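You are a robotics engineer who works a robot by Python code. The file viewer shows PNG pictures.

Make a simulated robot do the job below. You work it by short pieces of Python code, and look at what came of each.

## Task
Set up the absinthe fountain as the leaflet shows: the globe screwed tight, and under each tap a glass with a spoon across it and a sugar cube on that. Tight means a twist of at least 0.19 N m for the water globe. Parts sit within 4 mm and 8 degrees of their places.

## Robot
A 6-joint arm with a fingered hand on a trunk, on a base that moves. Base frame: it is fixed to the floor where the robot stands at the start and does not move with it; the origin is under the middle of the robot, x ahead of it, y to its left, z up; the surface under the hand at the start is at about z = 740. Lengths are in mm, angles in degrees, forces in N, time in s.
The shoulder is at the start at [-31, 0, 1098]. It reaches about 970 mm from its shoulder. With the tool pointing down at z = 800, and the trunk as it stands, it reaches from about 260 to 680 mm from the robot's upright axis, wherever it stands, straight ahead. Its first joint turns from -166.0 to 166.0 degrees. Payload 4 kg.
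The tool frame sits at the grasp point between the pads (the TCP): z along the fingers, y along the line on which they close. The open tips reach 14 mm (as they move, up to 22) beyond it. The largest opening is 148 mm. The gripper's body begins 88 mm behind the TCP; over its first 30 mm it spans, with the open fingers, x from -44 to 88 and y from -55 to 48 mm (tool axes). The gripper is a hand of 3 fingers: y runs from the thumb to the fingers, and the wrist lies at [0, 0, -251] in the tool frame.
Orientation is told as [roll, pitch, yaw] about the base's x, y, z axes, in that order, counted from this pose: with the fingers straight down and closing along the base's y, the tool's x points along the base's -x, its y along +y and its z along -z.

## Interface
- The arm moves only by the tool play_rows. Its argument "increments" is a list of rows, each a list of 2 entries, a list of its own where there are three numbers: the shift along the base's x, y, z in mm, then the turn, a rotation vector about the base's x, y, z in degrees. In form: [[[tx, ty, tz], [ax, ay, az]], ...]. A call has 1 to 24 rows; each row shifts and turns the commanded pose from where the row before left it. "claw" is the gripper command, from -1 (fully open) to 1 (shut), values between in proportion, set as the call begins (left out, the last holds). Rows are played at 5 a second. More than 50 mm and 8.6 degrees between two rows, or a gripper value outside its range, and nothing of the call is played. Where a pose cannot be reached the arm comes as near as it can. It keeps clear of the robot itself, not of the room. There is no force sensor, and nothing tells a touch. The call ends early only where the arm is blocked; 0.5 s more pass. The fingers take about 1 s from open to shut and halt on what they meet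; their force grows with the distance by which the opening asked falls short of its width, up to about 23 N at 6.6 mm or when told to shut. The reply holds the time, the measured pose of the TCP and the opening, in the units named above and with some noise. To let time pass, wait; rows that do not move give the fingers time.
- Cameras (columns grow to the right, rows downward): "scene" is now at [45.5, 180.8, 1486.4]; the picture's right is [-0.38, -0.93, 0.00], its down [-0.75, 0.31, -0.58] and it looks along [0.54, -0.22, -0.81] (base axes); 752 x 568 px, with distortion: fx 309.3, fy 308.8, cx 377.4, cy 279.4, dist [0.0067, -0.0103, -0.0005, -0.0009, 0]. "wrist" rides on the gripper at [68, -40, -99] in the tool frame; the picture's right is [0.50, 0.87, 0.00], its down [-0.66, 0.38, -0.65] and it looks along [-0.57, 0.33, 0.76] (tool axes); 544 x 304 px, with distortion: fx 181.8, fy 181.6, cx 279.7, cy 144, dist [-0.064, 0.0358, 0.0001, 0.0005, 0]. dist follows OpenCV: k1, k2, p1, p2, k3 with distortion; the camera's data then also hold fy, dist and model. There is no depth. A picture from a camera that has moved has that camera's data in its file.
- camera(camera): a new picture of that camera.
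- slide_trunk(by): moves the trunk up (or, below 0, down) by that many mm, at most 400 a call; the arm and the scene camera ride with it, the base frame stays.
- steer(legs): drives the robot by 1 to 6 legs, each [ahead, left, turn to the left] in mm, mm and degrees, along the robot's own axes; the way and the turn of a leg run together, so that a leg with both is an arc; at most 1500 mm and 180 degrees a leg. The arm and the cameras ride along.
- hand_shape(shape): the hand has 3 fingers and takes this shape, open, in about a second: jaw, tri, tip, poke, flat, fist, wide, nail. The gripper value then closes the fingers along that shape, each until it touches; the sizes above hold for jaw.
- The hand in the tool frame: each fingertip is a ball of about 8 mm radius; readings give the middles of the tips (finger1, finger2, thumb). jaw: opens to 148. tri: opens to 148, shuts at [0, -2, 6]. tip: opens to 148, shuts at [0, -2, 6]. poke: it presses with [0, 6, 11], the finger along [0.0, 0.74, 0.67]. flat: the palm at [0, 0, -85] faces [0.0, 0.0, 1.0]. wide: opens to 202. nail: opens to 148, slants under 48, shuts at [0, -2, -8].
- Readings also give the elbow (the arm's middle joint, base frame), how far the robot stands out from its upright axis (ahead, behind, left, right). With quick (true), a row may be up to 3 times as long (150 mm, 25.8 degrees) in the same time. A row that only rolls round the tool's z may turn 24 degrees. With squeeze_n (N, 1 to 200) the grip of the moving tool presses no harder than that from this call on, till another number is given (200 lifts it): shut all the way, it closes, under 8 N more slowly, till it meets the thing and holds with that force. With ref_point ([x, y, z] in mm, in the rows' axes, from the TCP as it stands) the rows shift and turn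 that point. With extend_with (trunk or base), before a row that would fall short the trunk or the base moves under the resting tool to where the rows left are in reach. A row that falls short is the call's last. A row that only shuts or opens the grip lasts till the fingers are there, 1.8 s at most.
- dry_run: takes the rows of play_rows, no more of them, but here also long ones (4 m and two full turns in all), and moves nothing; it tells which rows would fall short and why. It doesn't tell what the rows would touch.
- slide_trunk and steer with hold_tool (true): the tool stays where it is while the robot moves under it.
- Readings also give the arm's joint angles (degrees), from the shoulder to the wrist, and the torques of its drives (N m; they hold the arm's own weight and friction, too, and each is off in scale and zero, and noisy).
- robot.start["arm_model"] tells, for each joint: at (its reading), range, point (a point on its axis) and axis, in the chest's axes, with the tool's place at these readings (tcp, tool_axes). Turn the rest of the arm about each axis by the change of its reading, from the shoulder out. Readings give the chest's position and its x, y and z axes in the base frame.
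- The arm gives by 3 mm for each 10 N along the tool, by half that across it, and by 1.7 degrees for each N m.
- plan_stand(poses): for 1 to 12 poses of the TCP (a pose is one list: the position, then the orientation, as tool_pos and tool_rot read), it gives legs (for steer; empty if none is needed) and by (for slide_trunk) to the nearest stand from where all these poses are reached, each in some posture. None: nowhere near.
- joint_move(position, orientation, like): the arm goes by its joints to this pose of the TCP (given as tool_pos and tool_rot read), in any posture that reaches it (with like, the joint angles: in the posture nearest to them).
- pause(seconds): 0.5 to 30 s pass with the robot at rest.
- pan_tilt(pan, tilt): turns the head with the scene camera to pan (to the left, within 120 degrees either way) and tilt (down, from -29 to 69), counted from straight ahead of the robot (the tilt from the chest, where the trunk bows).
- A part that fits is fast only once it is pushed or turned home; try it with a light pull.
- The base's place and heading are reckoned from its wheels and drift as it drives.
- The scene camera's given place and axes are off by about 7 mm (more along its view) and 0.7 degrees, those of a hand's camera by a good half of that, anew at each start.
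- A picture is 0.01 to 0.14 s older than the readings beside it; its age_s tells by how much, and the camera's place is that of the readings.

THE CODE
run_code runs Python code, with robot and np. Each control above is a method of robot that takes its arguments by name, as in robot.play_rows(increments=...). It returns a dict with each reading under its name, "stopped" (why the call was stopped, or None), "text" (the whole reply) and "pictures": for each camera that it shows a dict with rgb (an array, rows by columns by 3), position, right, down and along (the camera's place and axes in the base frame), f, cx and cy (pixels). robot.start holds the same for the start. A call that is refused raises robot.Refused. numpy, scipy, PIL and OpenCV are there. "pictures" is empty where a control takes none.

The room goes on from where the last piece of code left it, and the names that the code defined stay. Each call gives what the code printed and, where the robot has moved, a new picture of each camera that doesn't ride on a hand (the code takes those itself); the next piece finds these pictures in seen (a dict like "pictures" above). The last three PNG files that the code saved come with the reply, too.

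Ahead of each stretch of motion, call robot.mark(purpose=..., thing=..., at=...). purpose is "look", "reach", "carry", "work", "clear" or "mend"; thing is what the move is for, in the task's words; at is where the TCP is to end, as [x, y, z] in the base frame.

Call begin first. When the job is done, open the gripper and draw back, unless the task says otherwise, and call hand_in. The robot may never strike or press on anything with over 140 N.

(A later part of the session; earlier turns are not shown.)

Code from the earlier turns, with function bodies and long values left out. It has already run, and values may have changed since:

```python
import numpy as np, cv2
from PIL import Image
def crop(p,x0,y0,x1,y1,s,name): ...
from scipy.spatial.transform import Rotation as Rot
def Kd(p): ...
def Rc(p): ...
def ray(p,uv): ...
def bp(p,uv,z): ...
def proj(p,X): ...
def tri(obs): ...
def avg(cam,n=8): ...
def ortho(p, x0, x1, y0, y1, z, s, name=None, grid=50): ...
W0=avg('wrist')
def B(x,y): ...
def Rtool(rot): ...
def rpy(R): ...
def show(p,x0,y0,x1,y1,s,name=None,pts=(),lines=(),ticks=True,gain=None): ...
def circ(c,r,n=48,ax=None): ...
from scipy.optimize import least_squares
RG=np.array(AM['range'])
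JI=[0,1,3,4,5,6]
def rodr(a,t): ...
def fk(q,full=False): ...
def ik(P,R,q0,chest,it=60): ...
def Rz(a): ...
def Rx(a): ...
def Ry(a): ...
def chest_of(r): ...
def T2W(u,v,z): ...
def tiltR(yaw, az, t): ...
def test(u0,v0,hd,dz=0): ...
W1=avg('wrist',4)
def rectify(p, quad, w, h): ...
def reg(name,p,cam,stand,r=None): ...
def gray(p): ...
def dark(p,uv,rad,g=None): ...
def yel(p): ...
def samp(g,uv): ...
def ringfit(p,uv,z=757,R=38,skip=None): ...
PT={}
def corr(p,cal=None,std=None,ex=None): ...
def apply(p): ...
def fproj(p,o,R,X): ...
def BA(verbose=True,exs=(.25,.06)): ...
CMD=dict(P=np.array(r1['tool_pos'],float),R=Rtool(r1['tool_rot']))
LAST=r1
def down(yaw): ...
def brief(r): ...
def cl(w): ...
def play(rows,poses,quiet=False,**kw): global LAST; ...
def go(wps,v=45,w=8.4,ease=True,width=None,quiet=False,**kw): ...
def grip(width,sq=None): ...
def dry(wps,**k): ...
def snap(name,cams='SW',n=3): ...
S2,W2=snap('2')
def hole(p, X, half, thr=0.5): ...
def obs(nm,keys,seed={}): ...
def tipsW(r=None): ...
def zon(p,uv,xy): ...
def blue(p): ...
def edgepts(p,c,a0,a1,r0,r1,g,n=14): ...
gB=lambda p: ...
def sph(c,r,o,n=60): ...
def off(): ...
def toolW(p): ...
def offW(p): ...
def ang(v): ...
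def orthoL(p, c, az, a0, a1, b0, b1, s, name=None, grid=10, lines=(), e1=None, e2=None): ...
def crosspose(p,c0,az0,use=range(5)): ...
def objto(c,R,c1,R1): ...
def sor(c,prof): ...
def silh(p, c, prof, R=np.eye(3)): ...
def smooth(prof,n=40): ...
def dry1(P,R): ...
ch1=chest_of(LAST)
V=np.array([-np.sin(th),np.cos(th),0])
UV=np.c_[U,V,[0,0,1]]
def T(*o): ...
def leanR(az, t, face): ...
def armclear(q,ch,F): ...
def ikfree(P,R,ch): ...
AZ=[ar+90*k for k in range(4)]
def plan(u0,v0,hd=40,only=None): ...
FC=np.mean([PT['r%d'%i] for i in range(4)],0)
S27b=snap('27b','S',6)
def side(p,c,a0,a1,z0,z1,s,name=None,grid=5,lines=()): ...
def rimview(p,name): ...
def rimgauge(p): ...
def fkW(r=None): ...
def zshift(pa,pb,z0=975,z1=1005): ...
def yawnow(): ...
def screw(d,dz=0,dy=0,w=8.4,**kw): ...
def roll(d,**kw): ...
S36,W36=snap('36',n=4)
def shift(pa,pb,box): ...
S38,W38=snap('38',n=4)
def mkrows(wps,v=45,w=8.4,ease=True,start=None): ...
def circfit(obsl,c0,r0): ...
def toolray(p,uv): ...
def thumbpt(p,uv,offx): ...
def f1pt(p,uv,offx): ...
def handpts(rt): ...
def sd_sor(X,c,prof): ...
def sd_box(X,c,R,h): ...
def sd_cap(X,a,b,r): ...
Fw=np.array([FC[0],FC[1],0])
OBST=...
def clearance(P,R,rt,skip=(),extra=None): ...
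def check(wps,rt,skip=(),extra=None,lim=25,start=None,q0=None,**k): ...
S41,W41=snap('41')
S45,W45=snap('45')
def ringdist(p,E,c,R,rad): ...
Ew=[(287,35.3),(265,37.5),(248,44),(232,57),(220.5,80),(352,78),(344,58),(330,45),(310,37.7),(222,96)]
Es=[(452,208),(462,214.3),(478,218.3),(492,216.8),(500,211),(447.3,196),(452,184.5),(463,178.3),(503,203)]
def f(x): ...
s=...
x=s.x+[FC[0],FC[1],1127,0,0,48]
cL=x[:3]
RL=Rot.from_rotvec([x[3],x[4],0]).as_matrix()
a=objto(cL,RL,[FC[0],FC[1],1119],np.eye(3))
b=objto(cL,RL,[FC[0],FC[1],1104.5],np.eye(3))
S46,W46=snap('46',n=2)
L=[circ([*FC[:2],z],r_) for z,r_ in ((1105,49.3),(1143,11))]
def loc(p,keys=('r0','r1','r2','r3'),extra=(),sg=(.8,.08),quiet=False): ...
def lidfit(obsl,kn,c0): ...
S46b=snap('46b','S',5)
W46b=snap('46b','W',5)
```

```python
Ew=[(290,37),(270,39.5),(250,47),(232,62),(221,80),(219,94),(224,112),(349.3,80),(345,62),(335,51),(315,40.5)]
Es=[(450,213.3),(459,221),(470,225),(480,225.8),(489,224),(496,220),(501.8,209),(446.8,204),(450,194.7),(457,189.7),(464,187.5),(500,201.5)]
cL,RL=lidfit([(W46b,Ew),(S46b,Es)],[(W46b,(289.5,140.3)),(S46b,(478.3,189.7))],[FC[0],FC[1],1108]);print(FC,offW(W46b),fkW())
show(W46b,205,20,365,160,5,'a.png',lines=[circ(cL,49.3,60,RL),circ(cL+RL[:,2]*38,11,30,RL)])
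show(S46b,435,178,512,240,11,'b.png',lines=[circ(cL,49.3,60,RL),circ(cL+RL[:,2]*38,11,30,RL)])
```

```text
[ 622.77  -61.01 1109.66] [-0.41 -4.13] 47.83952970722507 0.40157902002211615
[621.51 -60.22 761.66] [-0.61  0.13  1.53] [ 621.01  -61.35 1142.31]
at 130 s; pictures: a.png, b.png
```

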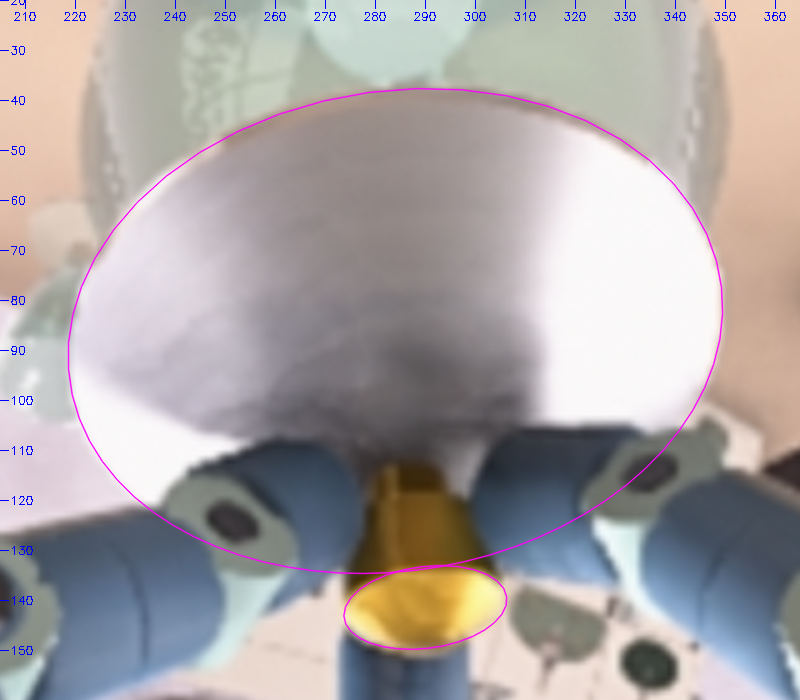

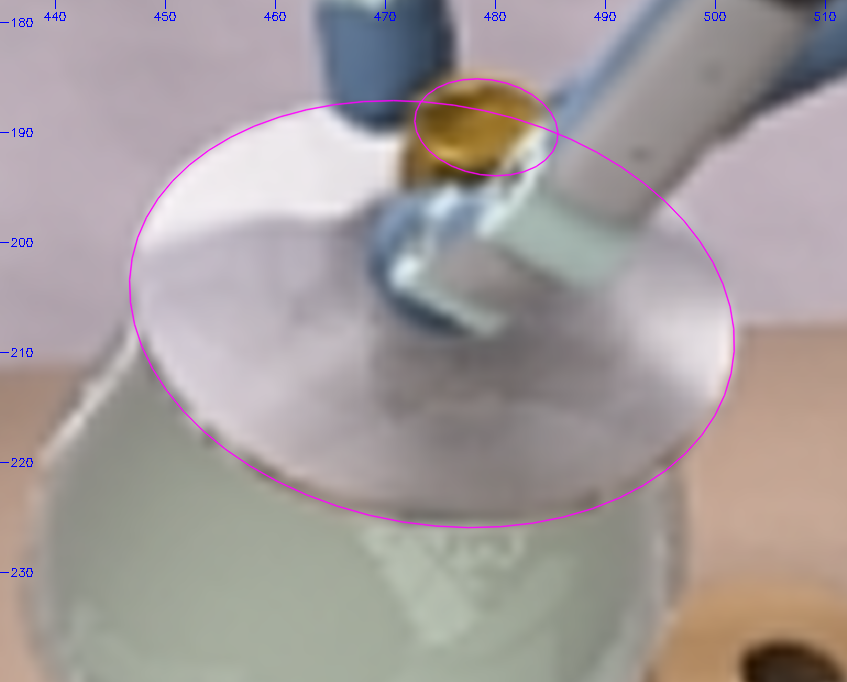

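```python
robot.mark(purpose='mend',thing='lid caught on the rim',at=list(CMD['P']+[-2,1,-2]))
dR=Rot.from_rotvec(np.radians([.3,3,0])).as_matrix()
a=objto(cL,np.eye(3),cL+[-1,.4,3],Rot.from_rotvec(np.radians([.15,1.5,0])).as_matrix());b=objto(cL,np.eye(3),cL+[-2.2,.8,3],dR);c=objto(cL,np.eye(3),cL+[-2.2,.8,-2.2],dR)
go([(*a,3),(*b,2),(*c,2.5)],w=2,ease=False)
S47,W47=snap('47',n=4);loc(S47)
L=[circ([*FC[:2],z],r_) for z,r_ in ((1106,49.3),(1144,11))]
show(W47,205,20,365,160,6,'a.png',lines=L)
show(S47,435,178,512,240,13,'b.png',lines=L)
```

```text
t 130.9 pos [622.8, -61.6, 1139.1] rot [13.1, -15.1, 22.7] err [0.52 0.44 1.  ] [-0.09 -0.14  0.1 ] w 18.6  
  tips [[15.8, 8.5, 5.6], [-14.1, 8.3, 5.4], [-0.2, -17.5, 5.3]] q [30.2, -5.5, 0.0, 110.1, 24.9, 59.2, -119.4] tau [0.77, -9.73, -0.43, -7.61, 0.11, -0.19, -0.02]
loc S47 4 [ 0.03  0.04  0.   -0.    0.01  0.  ] res 0.07
at 131 s; pictures: scene, a.png, b.png
```

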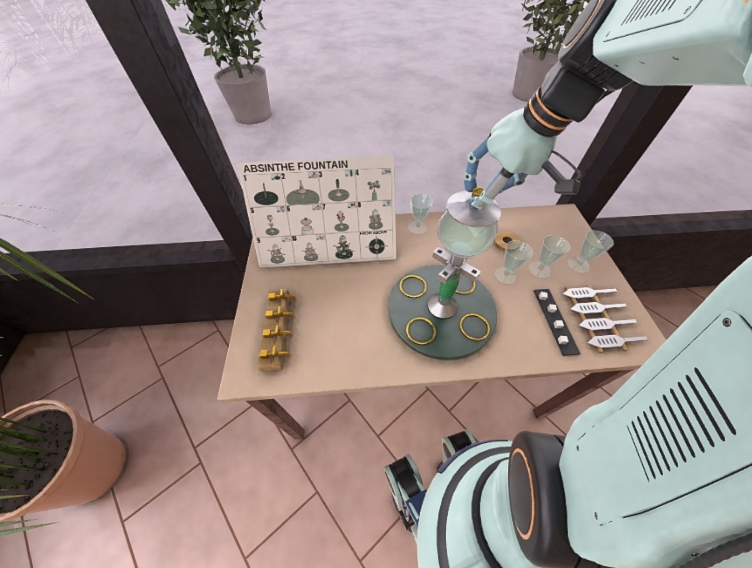

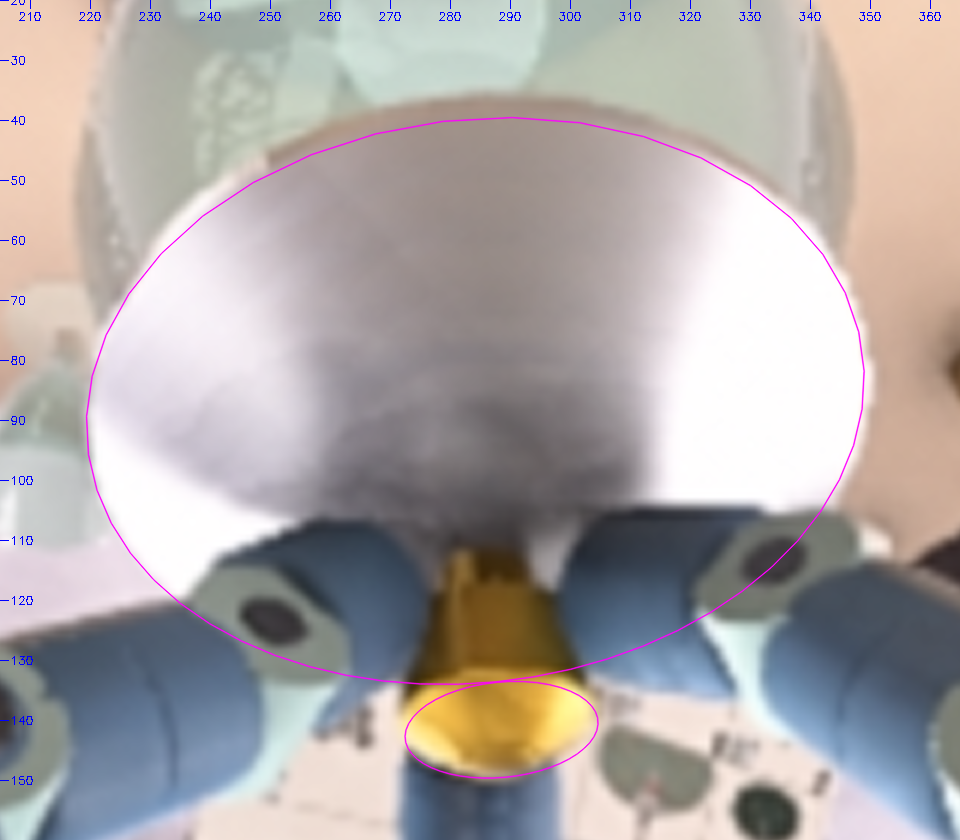

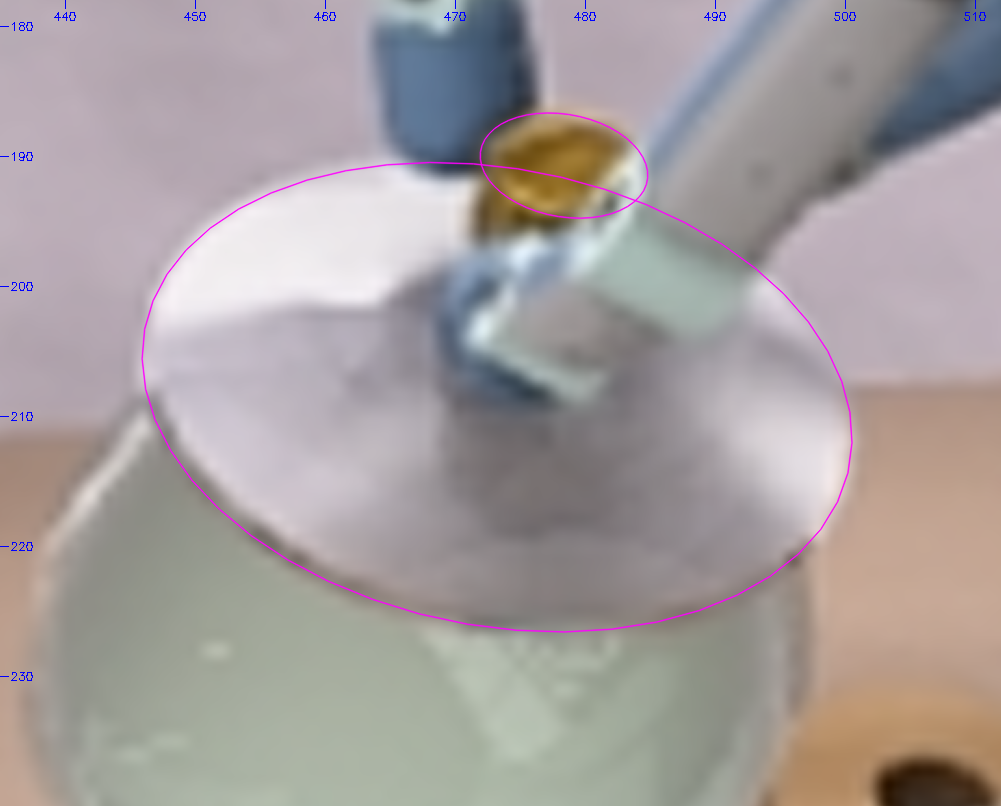

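```python
OBST['lid']=lambda X:sd_sor(X,Fw,[(1104,49.5),(1108,49.5),(1124,12),(1150,11)])
TAZ=ang(-V);TB=[T2W(u,203.6,789) for u in(455.5,510.9,565.5,620.7)]
Rt=leanR(TAZ,22,'x');tg=TB[0]-V*46+[0,0,-5]-Rt[:,2]*5.5;print(tg)
P=CMD['P'].copy();R0=CMD['R'].copy()
wps=[(P-R0[:,2]*40,None,25),([530,30,1130],tiltR(50,-100,18)),([440,200,950],tiltR(85,-80,21)),(tg-Rt[:,2]*55,Rt)]
q=check(wps,28)
dry(wps+[(tg,Rt)])
for i in range(4):
    t_=TB[i]-V*46;print(i,ik(t_,Rt,q,ch1,100))
```

```text
[381.59 293.37 789.1 ]
rows 15 ikerr 79.3 armclear 155 qmin [ -25.  -12.  107.   20.   16. -172.] qmax [  32.   30.  125.   51.   66. -119.] maxstep 3.2
   {'globe': (24.9, 'f3tip', [557.0, -2.0, 1144.0]), 'lid': (-3.9, 'f3tip', [592.0, -45.0, 1163.0])}
would fall short: row 15, 16 (row 15: joint 6 at its end (1 is at the shoulder); short by 22.0 mm and 4.0 degrees; another posture of the arm reaches the last pose; with extend_with the robot looks for a place from which the rows are in reach)
fingertips at the last pose, as now bent (base frame): [[377.0, 279.0, 778.0], [369.0, 305.0, 789.0], [397.0, 301.0, 785.0]]
0 (array([ -26.83,   38.18,    0.  ,  112.61,   62.89,   13.25, -172.  ]), np.float64(134.1305551034373))
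1 (array([ -22.45,   41.08,    0.  ,  104.07,   47.87,   18.4 , -172.  ]), np.float64(72.52954556929078))
2 (array([ -18.81,   44.73,    0.  ,   94.3 ,   38.57,   24.4 , -172.  ]), np.float64(36.37429863968233))
3 (array([ -15.68,   49.37,    0.  ,   82.75,   32.19,   31.29, -172.  ]), np.float64(11.800022449718345))
at 131 s; pictures: scene
```

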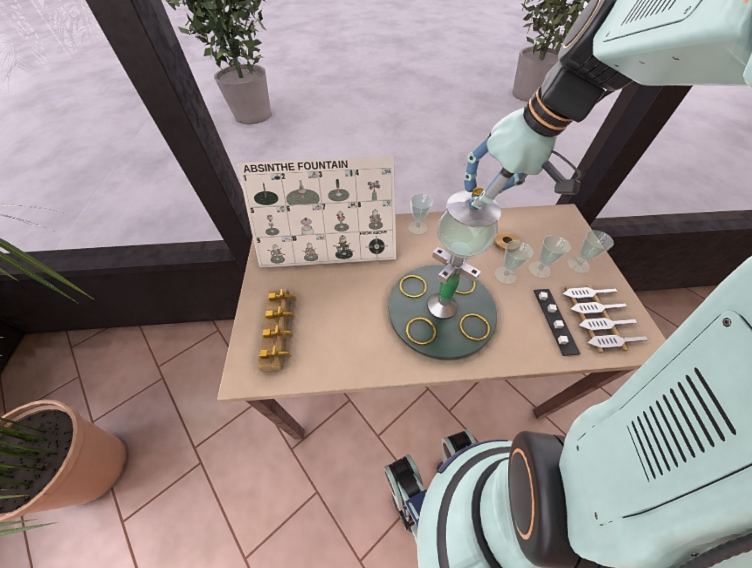

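```python
def ikall(P,R,ch=None):
    ch=ch or chest_of(LAST);cp,cR=ch;w=(np.array(P)-R[:,2]*251-cp)@cR;b=np.degrees(np.arctan2(w[1],w[0]-30))
    old=RG.copy();RG[4]=[-999,999];RG[6]=[-999,999];out=[]
    for j4 in(0,90,-90):
        for j6 in(-120,0,120):
            q,e=ik(P,R,[-b,25,0,95,j4,50,j6],ch,60)
            if e<.2: break
        if e<.2: break
    RG[:]=old
    if e>.2: return 'none %.0f'%e
    wr=lambda a:(a+180)%360-180
    if q[5]<0: q[4]+=180;q[6]+=180;q[5]*=-1
    q[4]=wr(q[4]);q[6]=wr(q[6]);return np.round(q[JI])
for t in(22,):
    for i in range(4): print('rack',i,ikall(TB[i]-V*46,leanR(TAZ,t,'x')),ikall(TB[i]-V*46+[0,0,60],leanR(TAZ,t,'x')))
    for k,az in enumerate(AZ): print('st',k,round(az),ikall(Fw+Rz(az)[:,0]*91+[0,0,965],leanR(az,t,'x')),{n:(round(float(d),1),str(l)) for n,(d,l) in clearance(Fw+Rz(az)[:,0]*93+[0,0,983],leanR(az,t,'x'),13).items() if d<30})
```

```text
rack 0 [-27.  38. 113.  64.  13. 161.] [ -27.   30.  114.   44.   17. -178.]
rack 1 [-22.  41. 104.  48.  18. 174.] [ -23.   34.  105.   37.   23. -174.]
rack 2 [ -19.   45.   94.   39.   24. -179.] [ -19.   38.   96.   32.   29. -171.]
rack 3 [ -16.   49.   83.   32.   31. -174.] [ -16.   43.   84.   28.   36. -169.]
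st 0 64 [  5.  32.  82. -11.  76.  62.] {'globe': (10.5, 'f2prox')}
st 1 154 [ -6.   2. 134. -41.  33.  12.] {'globe': (10.5, 'f2prox')}
st 2 244 [ 42.   4. 134.  48.  37. 161.] {'globe': (10.5, 'f2prox')}
st 3 334 [ 31.  34.  82.  16.  77. 114.] {'globe': (10.5, 'f2prox')}
at 131 s; pictures: none, as the robot has not moved
```

```python
def tapR(az,t=22,d=0): return tiltR(az+120,az+d,t)
for d,t in((0,22),(-25,24),(-35,26)):
    print('d',d)
    for i in range(4): print(' rack',i,ikall(TB[i]-V*46,tapR(TAZ,t,d)),ikall(TB[i]-V*46+[0,0,60],tapR(TAZ,t,d)))
    for k,az in enumerate(AZ): print(' st',k,round(az),ikall(Fw+Rz(az)[:,0]*91+[0,0,965],tapR(az,t,d)),ikall(Fw+Rz(az)[:,0]*150+[0,0,990],tapR(az,t,d)),{n:(round(float(d),1),str(l)) for n,(d,l) in clearance(Fw+Rz(az)[:,0]*93+[0,0,983],tapR(az,t,d),13).items() if d<30})
```

```text
d 0
 rack 0 [ -27.   38.  113.   64.   13. -139.] [ -27.   30.  114.   44.   17. -118.]
 rack 1 [ -22.   41.  104.   48.   18. -126.] [ -23.   34.  105.   37.   23. -114.]
 rack 2 [ -19.   45.   94.   39.   24. -119.] [ -19.   38.   96.   32.   29. -111.]
 rack 3 [ -16.   49.   83.   32.   31. -114.] [ -16.   43.   84.   28.   36. -109.]
 st 0 64 [  5.  32.  82. -11.  76. 122.] [  2.  39.  65. -10.  87. 123.] {'globe': (10.5, 'f2prox')}
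 st 1 154 [ -6.   2. 134. -41.  33.  72.] [-16.  -3. 136. -38.  41.  78.] {'globe': (10.5, 'f2prox')}
 st 2 244 [  42.    4.  134.   48.   37. -139.] [  53.   -0.  136.   44.   44. -144.] {'globe': (10.5, 'f2prox')}
 st 3 334 [ 31.  34.  82.  16.  77. 174.] [ 34.  41.  64.  15.  88. 174.] {'globe': (10.5, 'f2prox')}
d -25
 rack 0 [-31.  37. 118. 154.   7. 133.] [ -31.   29.  120.   65.    3. -137.]
 rack 1 [ -26.   39.  111.   91.    5. -168.] [ -26.   31.  112.   39.    8. -115.]
 rack 2 [ -22.   42.  102.   51.   10. -131.] [ -22.   35.  103.   31.   14. -111.]
 rack 3 [ -18.   46.   92.   36.   16. -119.] [ -18.   39.   93.   27.   20. -109.]
 st 0 64 [  8.  36.  75.  -3.  83. 115.] [  5.  43.  57.  -3.  94. 117.] {'globe': (8.0, 'f2prox')}
 st 1 154 [ -8.   7. 127. -37.  45.  68.] [-18.   2. 129. -34.  52.  73.] {'globe': (8.0, 'f2prox')}
 st 2 244 [  39.   -0.  141.   59.   25. -148.] [  51.   -5.  143.   53.   33. -152.] {'globe': (8.0, 'f2prox')}
 st 3 334 [ 35.  31.  88.  25.  71. 165.] [ 38.  38.  72.  24.  81. 167.] {'globe': (8.0, 'f2prox')}
d -35
 rack 0 [ -33.   37.  120. -170.   11.   98.] [ -34.   28.  122. -147.    4.   76.]
 rack 1 [-28.  39. 113. 171.   6. 113.] [ -28.   31.  115.   28.    1. -104.]
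 rack 2 [ -23.   42.  105.   85.    3. -165.] [ -24.   34.  106.   26.    7. -105.]
 rack 3 [ -20.   45.   95.   39.    9. -121.] [ -20.   38.   96.   23.   13. -105.]
 st 0 64 [ 10.  38.  73.   0.  87. 112.] [  7.  45.  54.   1.  98. 115.] {'globe': (7.0, 'f2prox')}
 st 1 154 [ -9.  10. 124. -35.  51.  66.] [-18.   5. 126. -32.  57.  71.] {'globe': (7.0, 'f2prox')}
 st 2 244 [  37.   -2.  144.   68.   19. -156.] [  50.   -8.  146.   59.   28. -157.] {'globe': (7.0, 'f2prox')}
 st 3 334 [ 37.  30.  91.  30.  69. 160.] [ 39.  36.  75.  28.  78. 163.] {'globe': (7.0, 'f2prox')}
at 131 s; pictures: none, as the robot has not moved
```

```python
Rt=tapR(TAZ);tg=TB[0]-V*46+[0,0,-5]-Rt[:,2]*5.5
P=CMD['P'].copy();R0=CMD['R'].copy()
wps=[(P-R0[:,2]*45,None,25),([560,-15,1185],tiltR(28,-110,18)),([470,110,1080],tiltR(38,-90,20)),([410,230,920],tiltR(46,-76,21)),(tg-Rt[:,2]*55,Rt)]
q=check(wps,28);dry(wps+[(tg,Rt)])
robot.mark(purpose='clear',thing='lid',at=list(wps[0][0]))
grip(40)
S48=snap('48','S',3);loc(S48)
show(S48,435,178,512,240,10,'b.png',lines=L)
```

```text
rows 16 ikerr 0.0 armclear 174 qmin [ -25.  -14.  106.   19.   16. -127.] qmax [  33.   30.  125.   52.   67. -100.] maxstep 3.2
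   {'lid': (9.2, 'f2tip', [619.0, -70.0, 1161.0])}
every row is in reach
fingertips at the last pose, as now bent (base frame): [[363.0, 289.0, 784.0], [384.0, 310.0, 789.0], [393.0, 285.0, 779.0]]
t 131.9 pos [623.0, -61.8, 1139.3] rot [13.1, -15.2, 22.7] err [0.72 0.24 1.2 ] [-0.05 -0.24  0.1 ] w 41.7  
  tips [[25.0, 13.5, 5.3], [-24.1, 14.4, 6.1], [-0.1, -27.3, 5.8]] q [30.2, -5.6, 0.0, 110.1, 25.0, 59.2, -119.4] tau [0.75, -9.49, -0.32, -7.29, 0.23, -0.04, -0.07]
loc S48 4 [ 0.03  0.04  0.01 -0.    0.01  0.  ] res 0.09
at 132 s; pictures: scene, b.png
```

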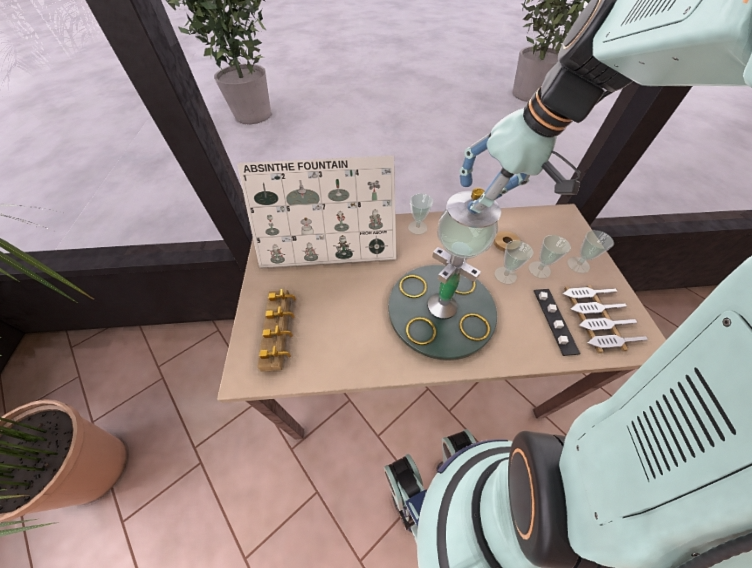

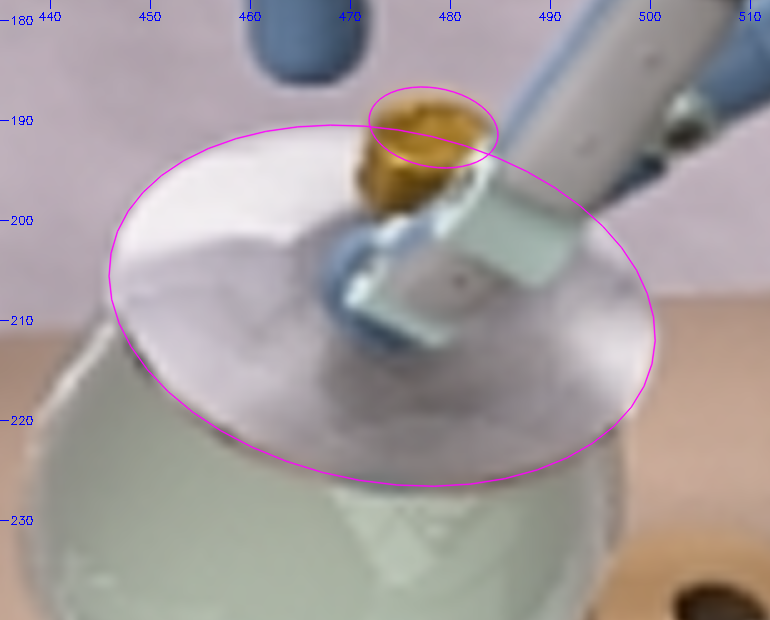

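```python
robot.mark(purpose='reach',thing='first tap',at=list(tg))
go(wps[:4])
S49,W49=snap('49',n=3)
go([wps[4]],v=35)
W50=snap('50','W',4)
show(W49,150,0,450,200,4.4,'a.png',pts=TB)
show(W50,170,20,400,190,5.8,'b.png',pts=TB)
```

```text
t 135.1 pos [408.9, 229.3, 917.4] rot [17.9, -10.9, 44.3] err [-1.08 -0.66 -2.6 ] [-0.14 -0.02  0.01] w 41.7  
  tips [[25.0, 13.5, 5.3], [-25.6, 14.5, 4.9], [-0.1, -27.3, 5.8]] q [-21.5, 16.7, 0.0, 122.2, 33.9, 21.8, -109.9] tau [0.19, -14.51, -0.16, -4.92, 0.11, -0.06, -0.06]
t 136.3 pos [388.1, 274.9, 840.0] rot [19.3, -11.0, 46.7] err [-0.08  1.04 -0.1 ] [ 0.2  -0.11 -0.13] w 41.7  
  tips [[25.0, 13.5, 5.3], [-25.6, 14.5, 4.9], [-0.1, -27.3, 5.8]] q [-25.4, 30.0, 0.0, 117.2, 52.6, 15.6, -128.1] tau [-0.21, -17.55, -0.51, -4.13, 0.06, 0.01, -0.03]
at 136 s; pictures: scene, a.png, b.png
```

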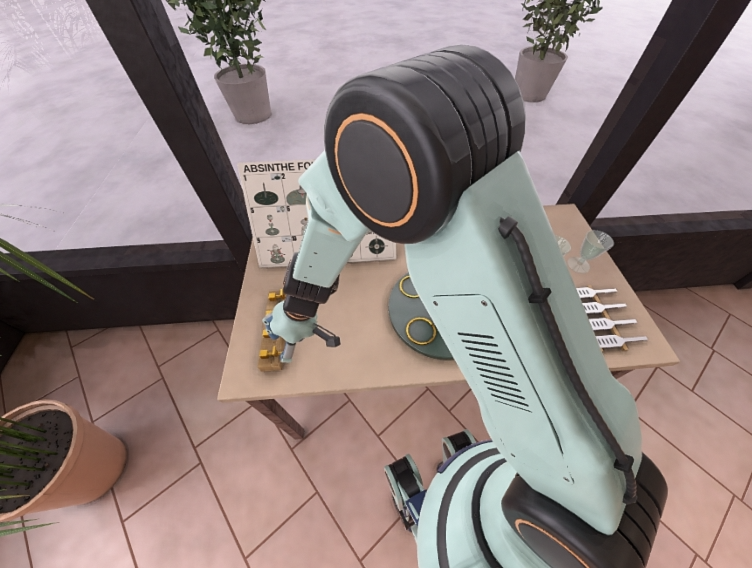

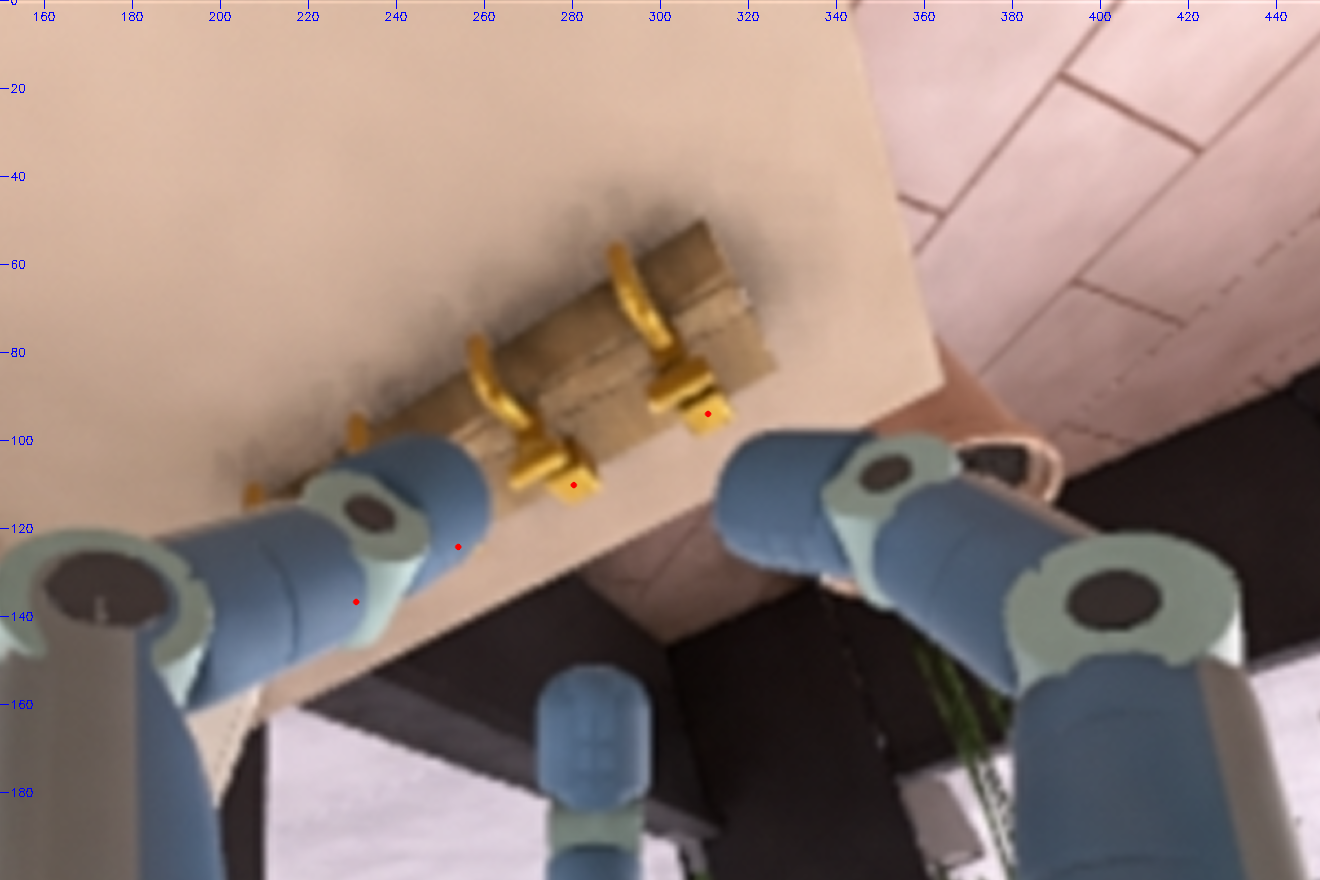

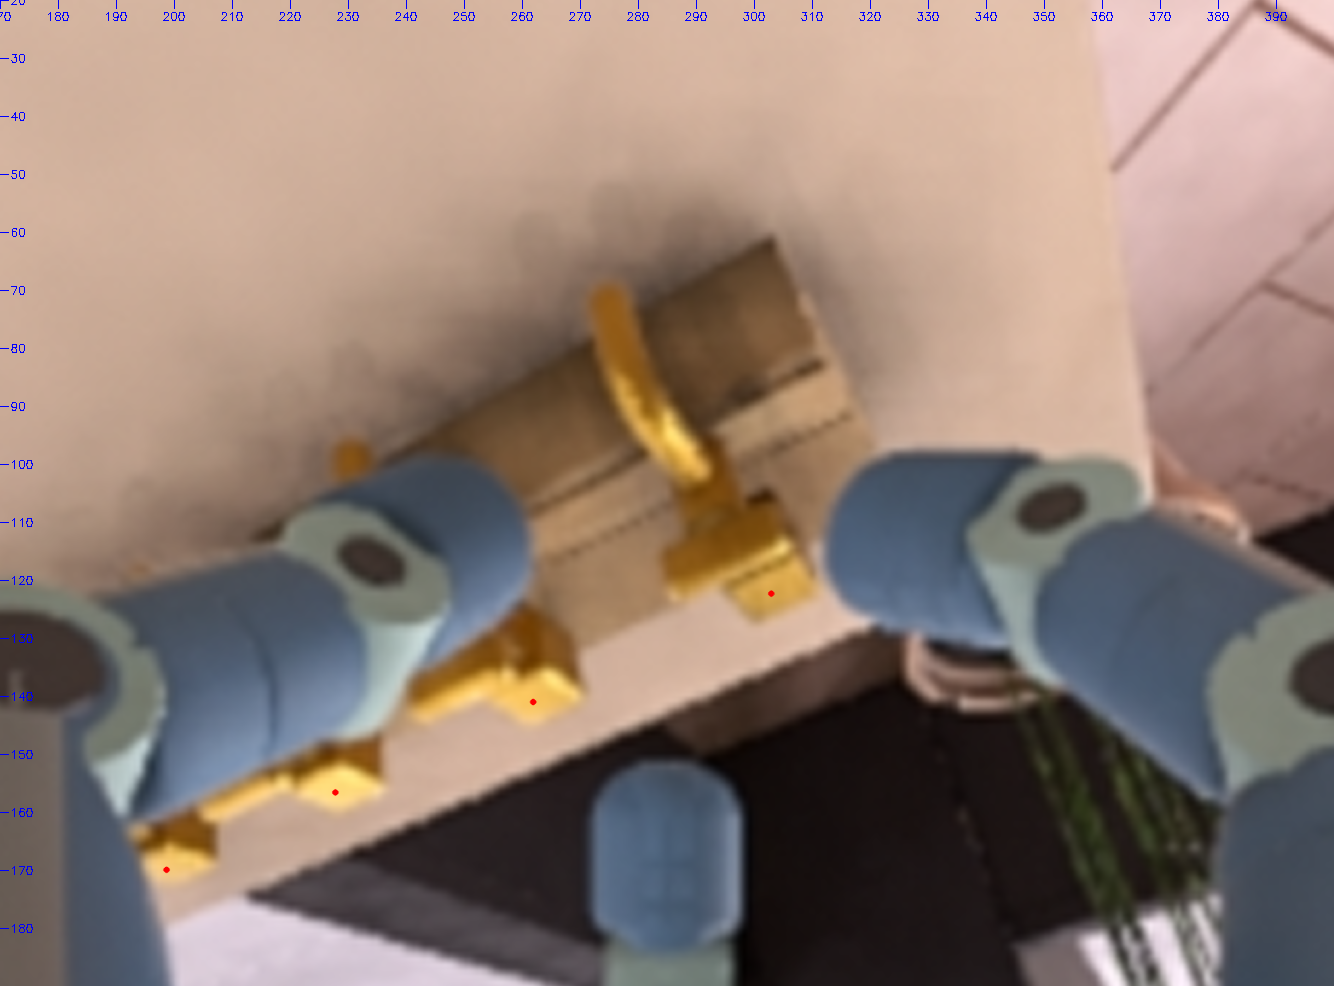

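```python
Ssum=dict(S45);ims=[S45,S46,S46b,S47,S48,S41,S27b,S38,S36];Ssum['rgb']=np.mean([q['rgb'] for q in[S45,S46,S46b,S47,S48]],0).astype(np.uint8)
def tapplane(p,B,s=7,lines=()): return orthoL(p,[B[0],B[1],0],0,-20,70,745,810,s,None,10,lines,e1=-V,e2=[0,0,1])
a=np.hstack([tapplane(W50,TB[0]),tapplane(W49,TB[0])]);b=np.hstack([tapplane(W2,TB[1]),tapplane(Ssum,TB[0])]);c=np.hstack([tapplane(W49,TB[1]),tapplane(W0,TB[3])])
Image.fromarray(np.vstack([a,b,c])).save('a.png')
a=np.hstack([orthoL(p,B,TAZ,-20,70,-25,25,7,None,10) for p,B in((W50,TB[0]),(W2,TB[1]))]);b=np.hstack([orthoL(p,B,TAZ,-20,70,-25,25,7,None,10) for p,B in((W50,TB[2]),(Ssum,TB[0]))])
Image.fromarray(np.vstack([a,b])).save('b.png')
```

```text
at 136 s; pictures: a.png, b.png
```

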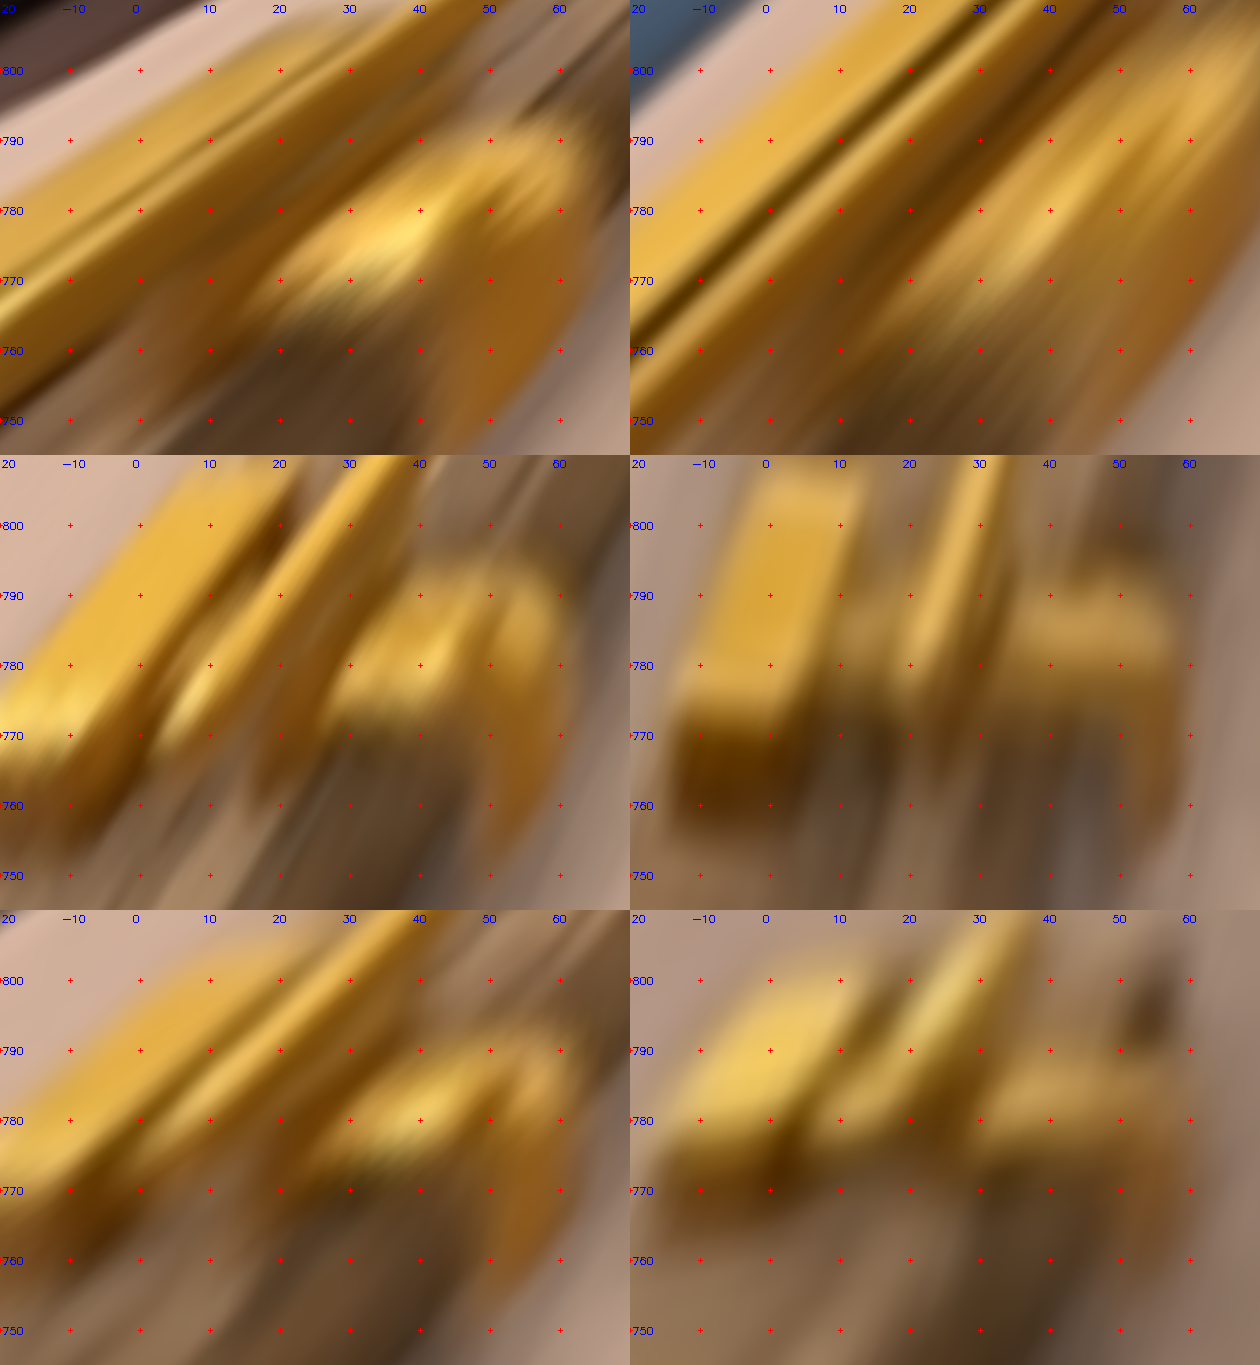

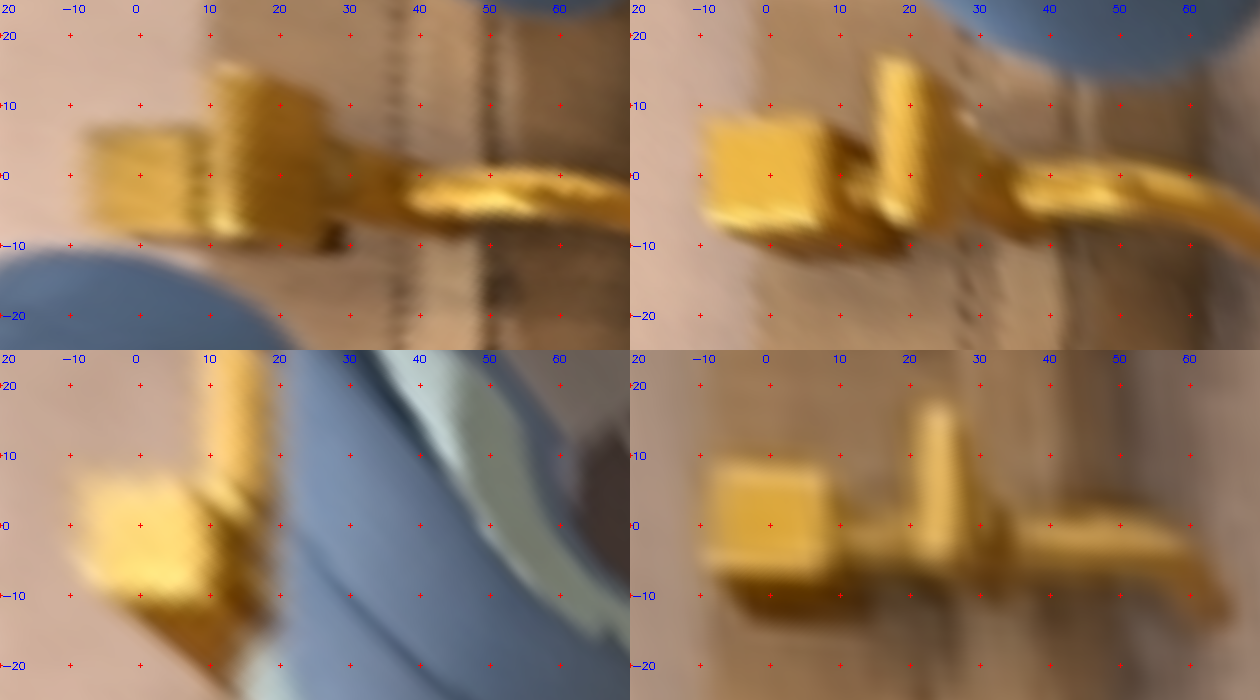

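```python
from scipy.spatial import ConvexHull
SH=dict(bw=8,bh=14,pz=-7,pr=3.5,vx=27,vr=5.5,v0=-14,v1=1,hw=11.5,ht=2,h0=1,h1=10,sx=55,br=8,sz=-26,pw=4.5,pl=15)
def boxp(c,h): return np.array([[x,y,z] for x in(-1,1) for y in(-1,1) for z in(-1,1)])*np.array(h)+c
def cylp(a,b,r,n=12):
    a=np.array(a,float);b=np.array(b,float);d=(b-a)/np.linalg.norm(b-a);e1=np.array([0,1.,0]);e2=np.cross(d,e1)
    t=np.arange(n)*2*np.pi/n;C=np.outer(np.cos(t),e1)*r+np.outer(np.sin(t),e2)*r;return np.vstack([a+C,b+C])
def tapprims(s,peg=False):
    P=[boxp([0,0,-s['bh']/2],[s['bw'],s['bw'],s['bh']/2]),cylp([0,0,s['pz']],[s['sx']-s['br'],0,s['pz']],s['pr']),cylp([s['vx'],0,s['v0']],[s['vx'],0,s['v1']],s['vr']),
       boxp([s['vx'],0,(s['h0']+s['h1'])/2],[s['ht'],s['hw'],(s['h1']-s['h0'])/2]),cylp([s['sx'],0,s['pz']-s['br']],[s['sx'],0,s['sz']],s['pr'])]
    a=np.radians(np.linspace(0,90,5));c=np.stack([s['sx']-s['br']+s['br']*np.sin(a),0*a,s['pz']-s['br']+s['br']*np.cos(a)],1)
    for i in range(4):
        d=(c[i+1]-c[i])*.2;P.append(cylp(c[i]-d,c[i+1]+d,s['pr']))
    if peg: P.append(boxp([0,0,-s['bh']-s['pl']/2],[s['pw'],s['pw'],s['pl']/2]))
    return P
def rendermask(p,prims,c,R,box,ss=6,blur=.6):
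    x0,y0,x1,y1=box;m=np.zeros(((y1-y0)*ss,(x1-x0)*ss),np.uint8);Rp=Rc(p)
    for Q in prims:
        uv=(fproj(p,p['position'],Rp,c+Q@R.T)-[x0-.5,y0-.5])*ss-.5
        h=cv2.convexHull(np.round(uv*16).astype(np.int32));cv2.fillConvexPoly(m,h,255,cv2.LINE_8,4)
    m=cv2.resize(m.astype(np.float32)/255,(x1-x0,y1-y0),interpolation=cv2.INTER_AREA)
    return cv2.GaussianBlur(m,(0,0),blur)
def goldmask(p,box):
    x0,y0,x1,y1=box;a=p['rgb'][y0:y1,x0:x1].astype(float);R_,G,B_=a[...,0],a[...,1],a[...,2]
    f=np.maximum((R_-B_)/(R_+30)-.52,((R_+G)/2-B_-85)/250);m=np.clip(.5+f/.16,0,1)
    fing=((B_>R_-12)&(p['cam']=='wrist')).astype(np.uint8);ok=1-cv2.dilate(fing,np.ones((5,5),np.uint8))
    return m,ok
def roi(p,prims,c,R,mg=6):
    uv=proj(p,c+np.vstack(prims)@R.T);h,w=p['rgb'].shape[:2];a=np.floor(uv.min(0))-mg;b=np.ceil(uv.max(0))+mg
    return (int(max(a[0],0)),int(max(a[1],0)),int(min(b[0],w)),int(min(b[1],h)))
def gn(f,x0,steps,it=12):
    x=np.array(x0,float);r=f(x)
    for k in range(it):
        J=np.stack([(f(x+np.eye(len(x))[i]*s)-f(x-np.eye(len(x))[i]*s))/(2*s) for i,s in enumerate(steps)],1)
        d=np.linalg.lstsq(J,-r,rcond=None)[0]
        for a in(1,.5,.25):
            r2=f(x+a*d)
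            if r2@r2<r@r: x=x+a*d;r=r2;break
        else: break
        if np.abs(a*d/steps).max()<.08: break
    return x,r,np.sqrt(np.diag(np.linalg.pinv(J.T@J)))
def overlay(p,prims,c,R,box,s=7):
    L=[]
    for Q in prims:
        uv=proj(p,c+Q@R.T);h=ConvexHull(uv).vertices;L.append(uv[np.r_[h,h[0]]])
    return show(p,*box,s,None,lines=L,ticks=False)
def mosaic(ims,name,w=1400):
    rows=[];cur=[]
    for im in ims:
        if cur and sum(i.shape[1] for i in cur)+im.shape[1]>w: rows.append(cur);cur=[]
        cur.append(im)
    rows.append(cur);out=[]
    for r in rows:
        h=max(i.shape[0] for i in r);a=np.hstack([np.pad(i,((0,h-i.shape[0]),(0,0),(0,0))) for i in r]);out.append(a)
    W_=max(a.shape[1] for a in out);Image.fromarray(np.vstack([np.pad(a,((0,0),(0,W_-a.shape[1]),(0,0))) for a in out])).save(name)
views=[(W50,0),(W49,0),(W49,1),(W2,1),(W1,0),(W1,1),(Ssum,0),(Ssum,1),(W0,2),(W0,1)]
RT0=Rz(TAZ);data=[]
for p,i in views:
    bx=roi(p,tapprims(SH),TB[i],RT0,4);m,ok=goldmask(p,bx)
    near=cv2.dilate((rendermask(p,tapprims(SH),TB[i],RT0,bx)>.3).astype(np.uint8),np.ones((7,7),np.uint8));data.append((p,i,bx,m,ok*near))
keys=['bw','bh','pz','pr','vx','vr','v0','hw','ht','h0','h1','sx','br','sz'];nk=len(keys)
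def unpack(x):
    s=dict(SH);s.update({k:SH[k]+x[i] for i,k in enumerate(keys)});s['v1']=s['h0'];return s,x[nk:nk+3],x[nk+3:].reshape(-1,3)
def f(x):
    s,d,e=unpack(x);pr=tapprims(s)
    return np.concatenate([((rendermask(p,pr,TB[i]+d+e[j],RT0,bx)-m)*w).ravel()*2 for j,(p,i,bx,m,w) in enumerate(data)]+[x[:nk]/2,d/3,e.ravel()/.8])
x,r,sd=gn(f,np.zeros(nk+3+3*len(data)),np.full(nk+3+3*len(data),.3),8)
s,d,e=unpack(x);print({k:round(v,1) for k,v in s.items()},d@UV,e@UV)
mosaic([overlay(p,tapprims(s),TB[i]+d+e[j],RT0,bx,8) for j,(p,i,bx,m,w) in enumerate(data)]+[cv2.resize(np.dstack([m*255,m*w*255,w*120]).astype(np.uint8),None,fx=4,fy=4) for p,i,bx,m,w in data],'a.png')
```

```text
{'bw': np.float64(7.0), 'bh': np.float64(16.6), 'pz': np.float64(-9.6), 'pr': np.float64(3.7), 'vx': np.float64(27.4), 'vr': np.float64(5.1), 'v0': np.float64(-15.3), 'v1': np.float64(3.2), 'hw': np.float64(9.8), 'ht': np.float64(2.3), 'h0': np.float64(3.2), 'h1': np.float64(10.9), 'sx': np.float64(54.2), 'br': np.float64(7.9), 'sz': np.float64(-26.8), 'pw': 4.5, 'pl': 15} [0.45 0.58 0.44] [[-0.56 -1.08 -0.93]
 [ 0.65 -0.05 -0.36]
 [ 0.28 -0.09  0.1 ]
 [ 0.09 -0.07  0.72]
 [-0.54  0.29  0.26]
 [-0.53  0.84 -0.22]
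 [ 0.03 -0.22  0.35]
 [-0.06 -0.15  0.15]
 [ 0.51  0.34 -0.19]
 [ 0.16  0.25  0.15]]
at 136 s; pictures: a.png
```

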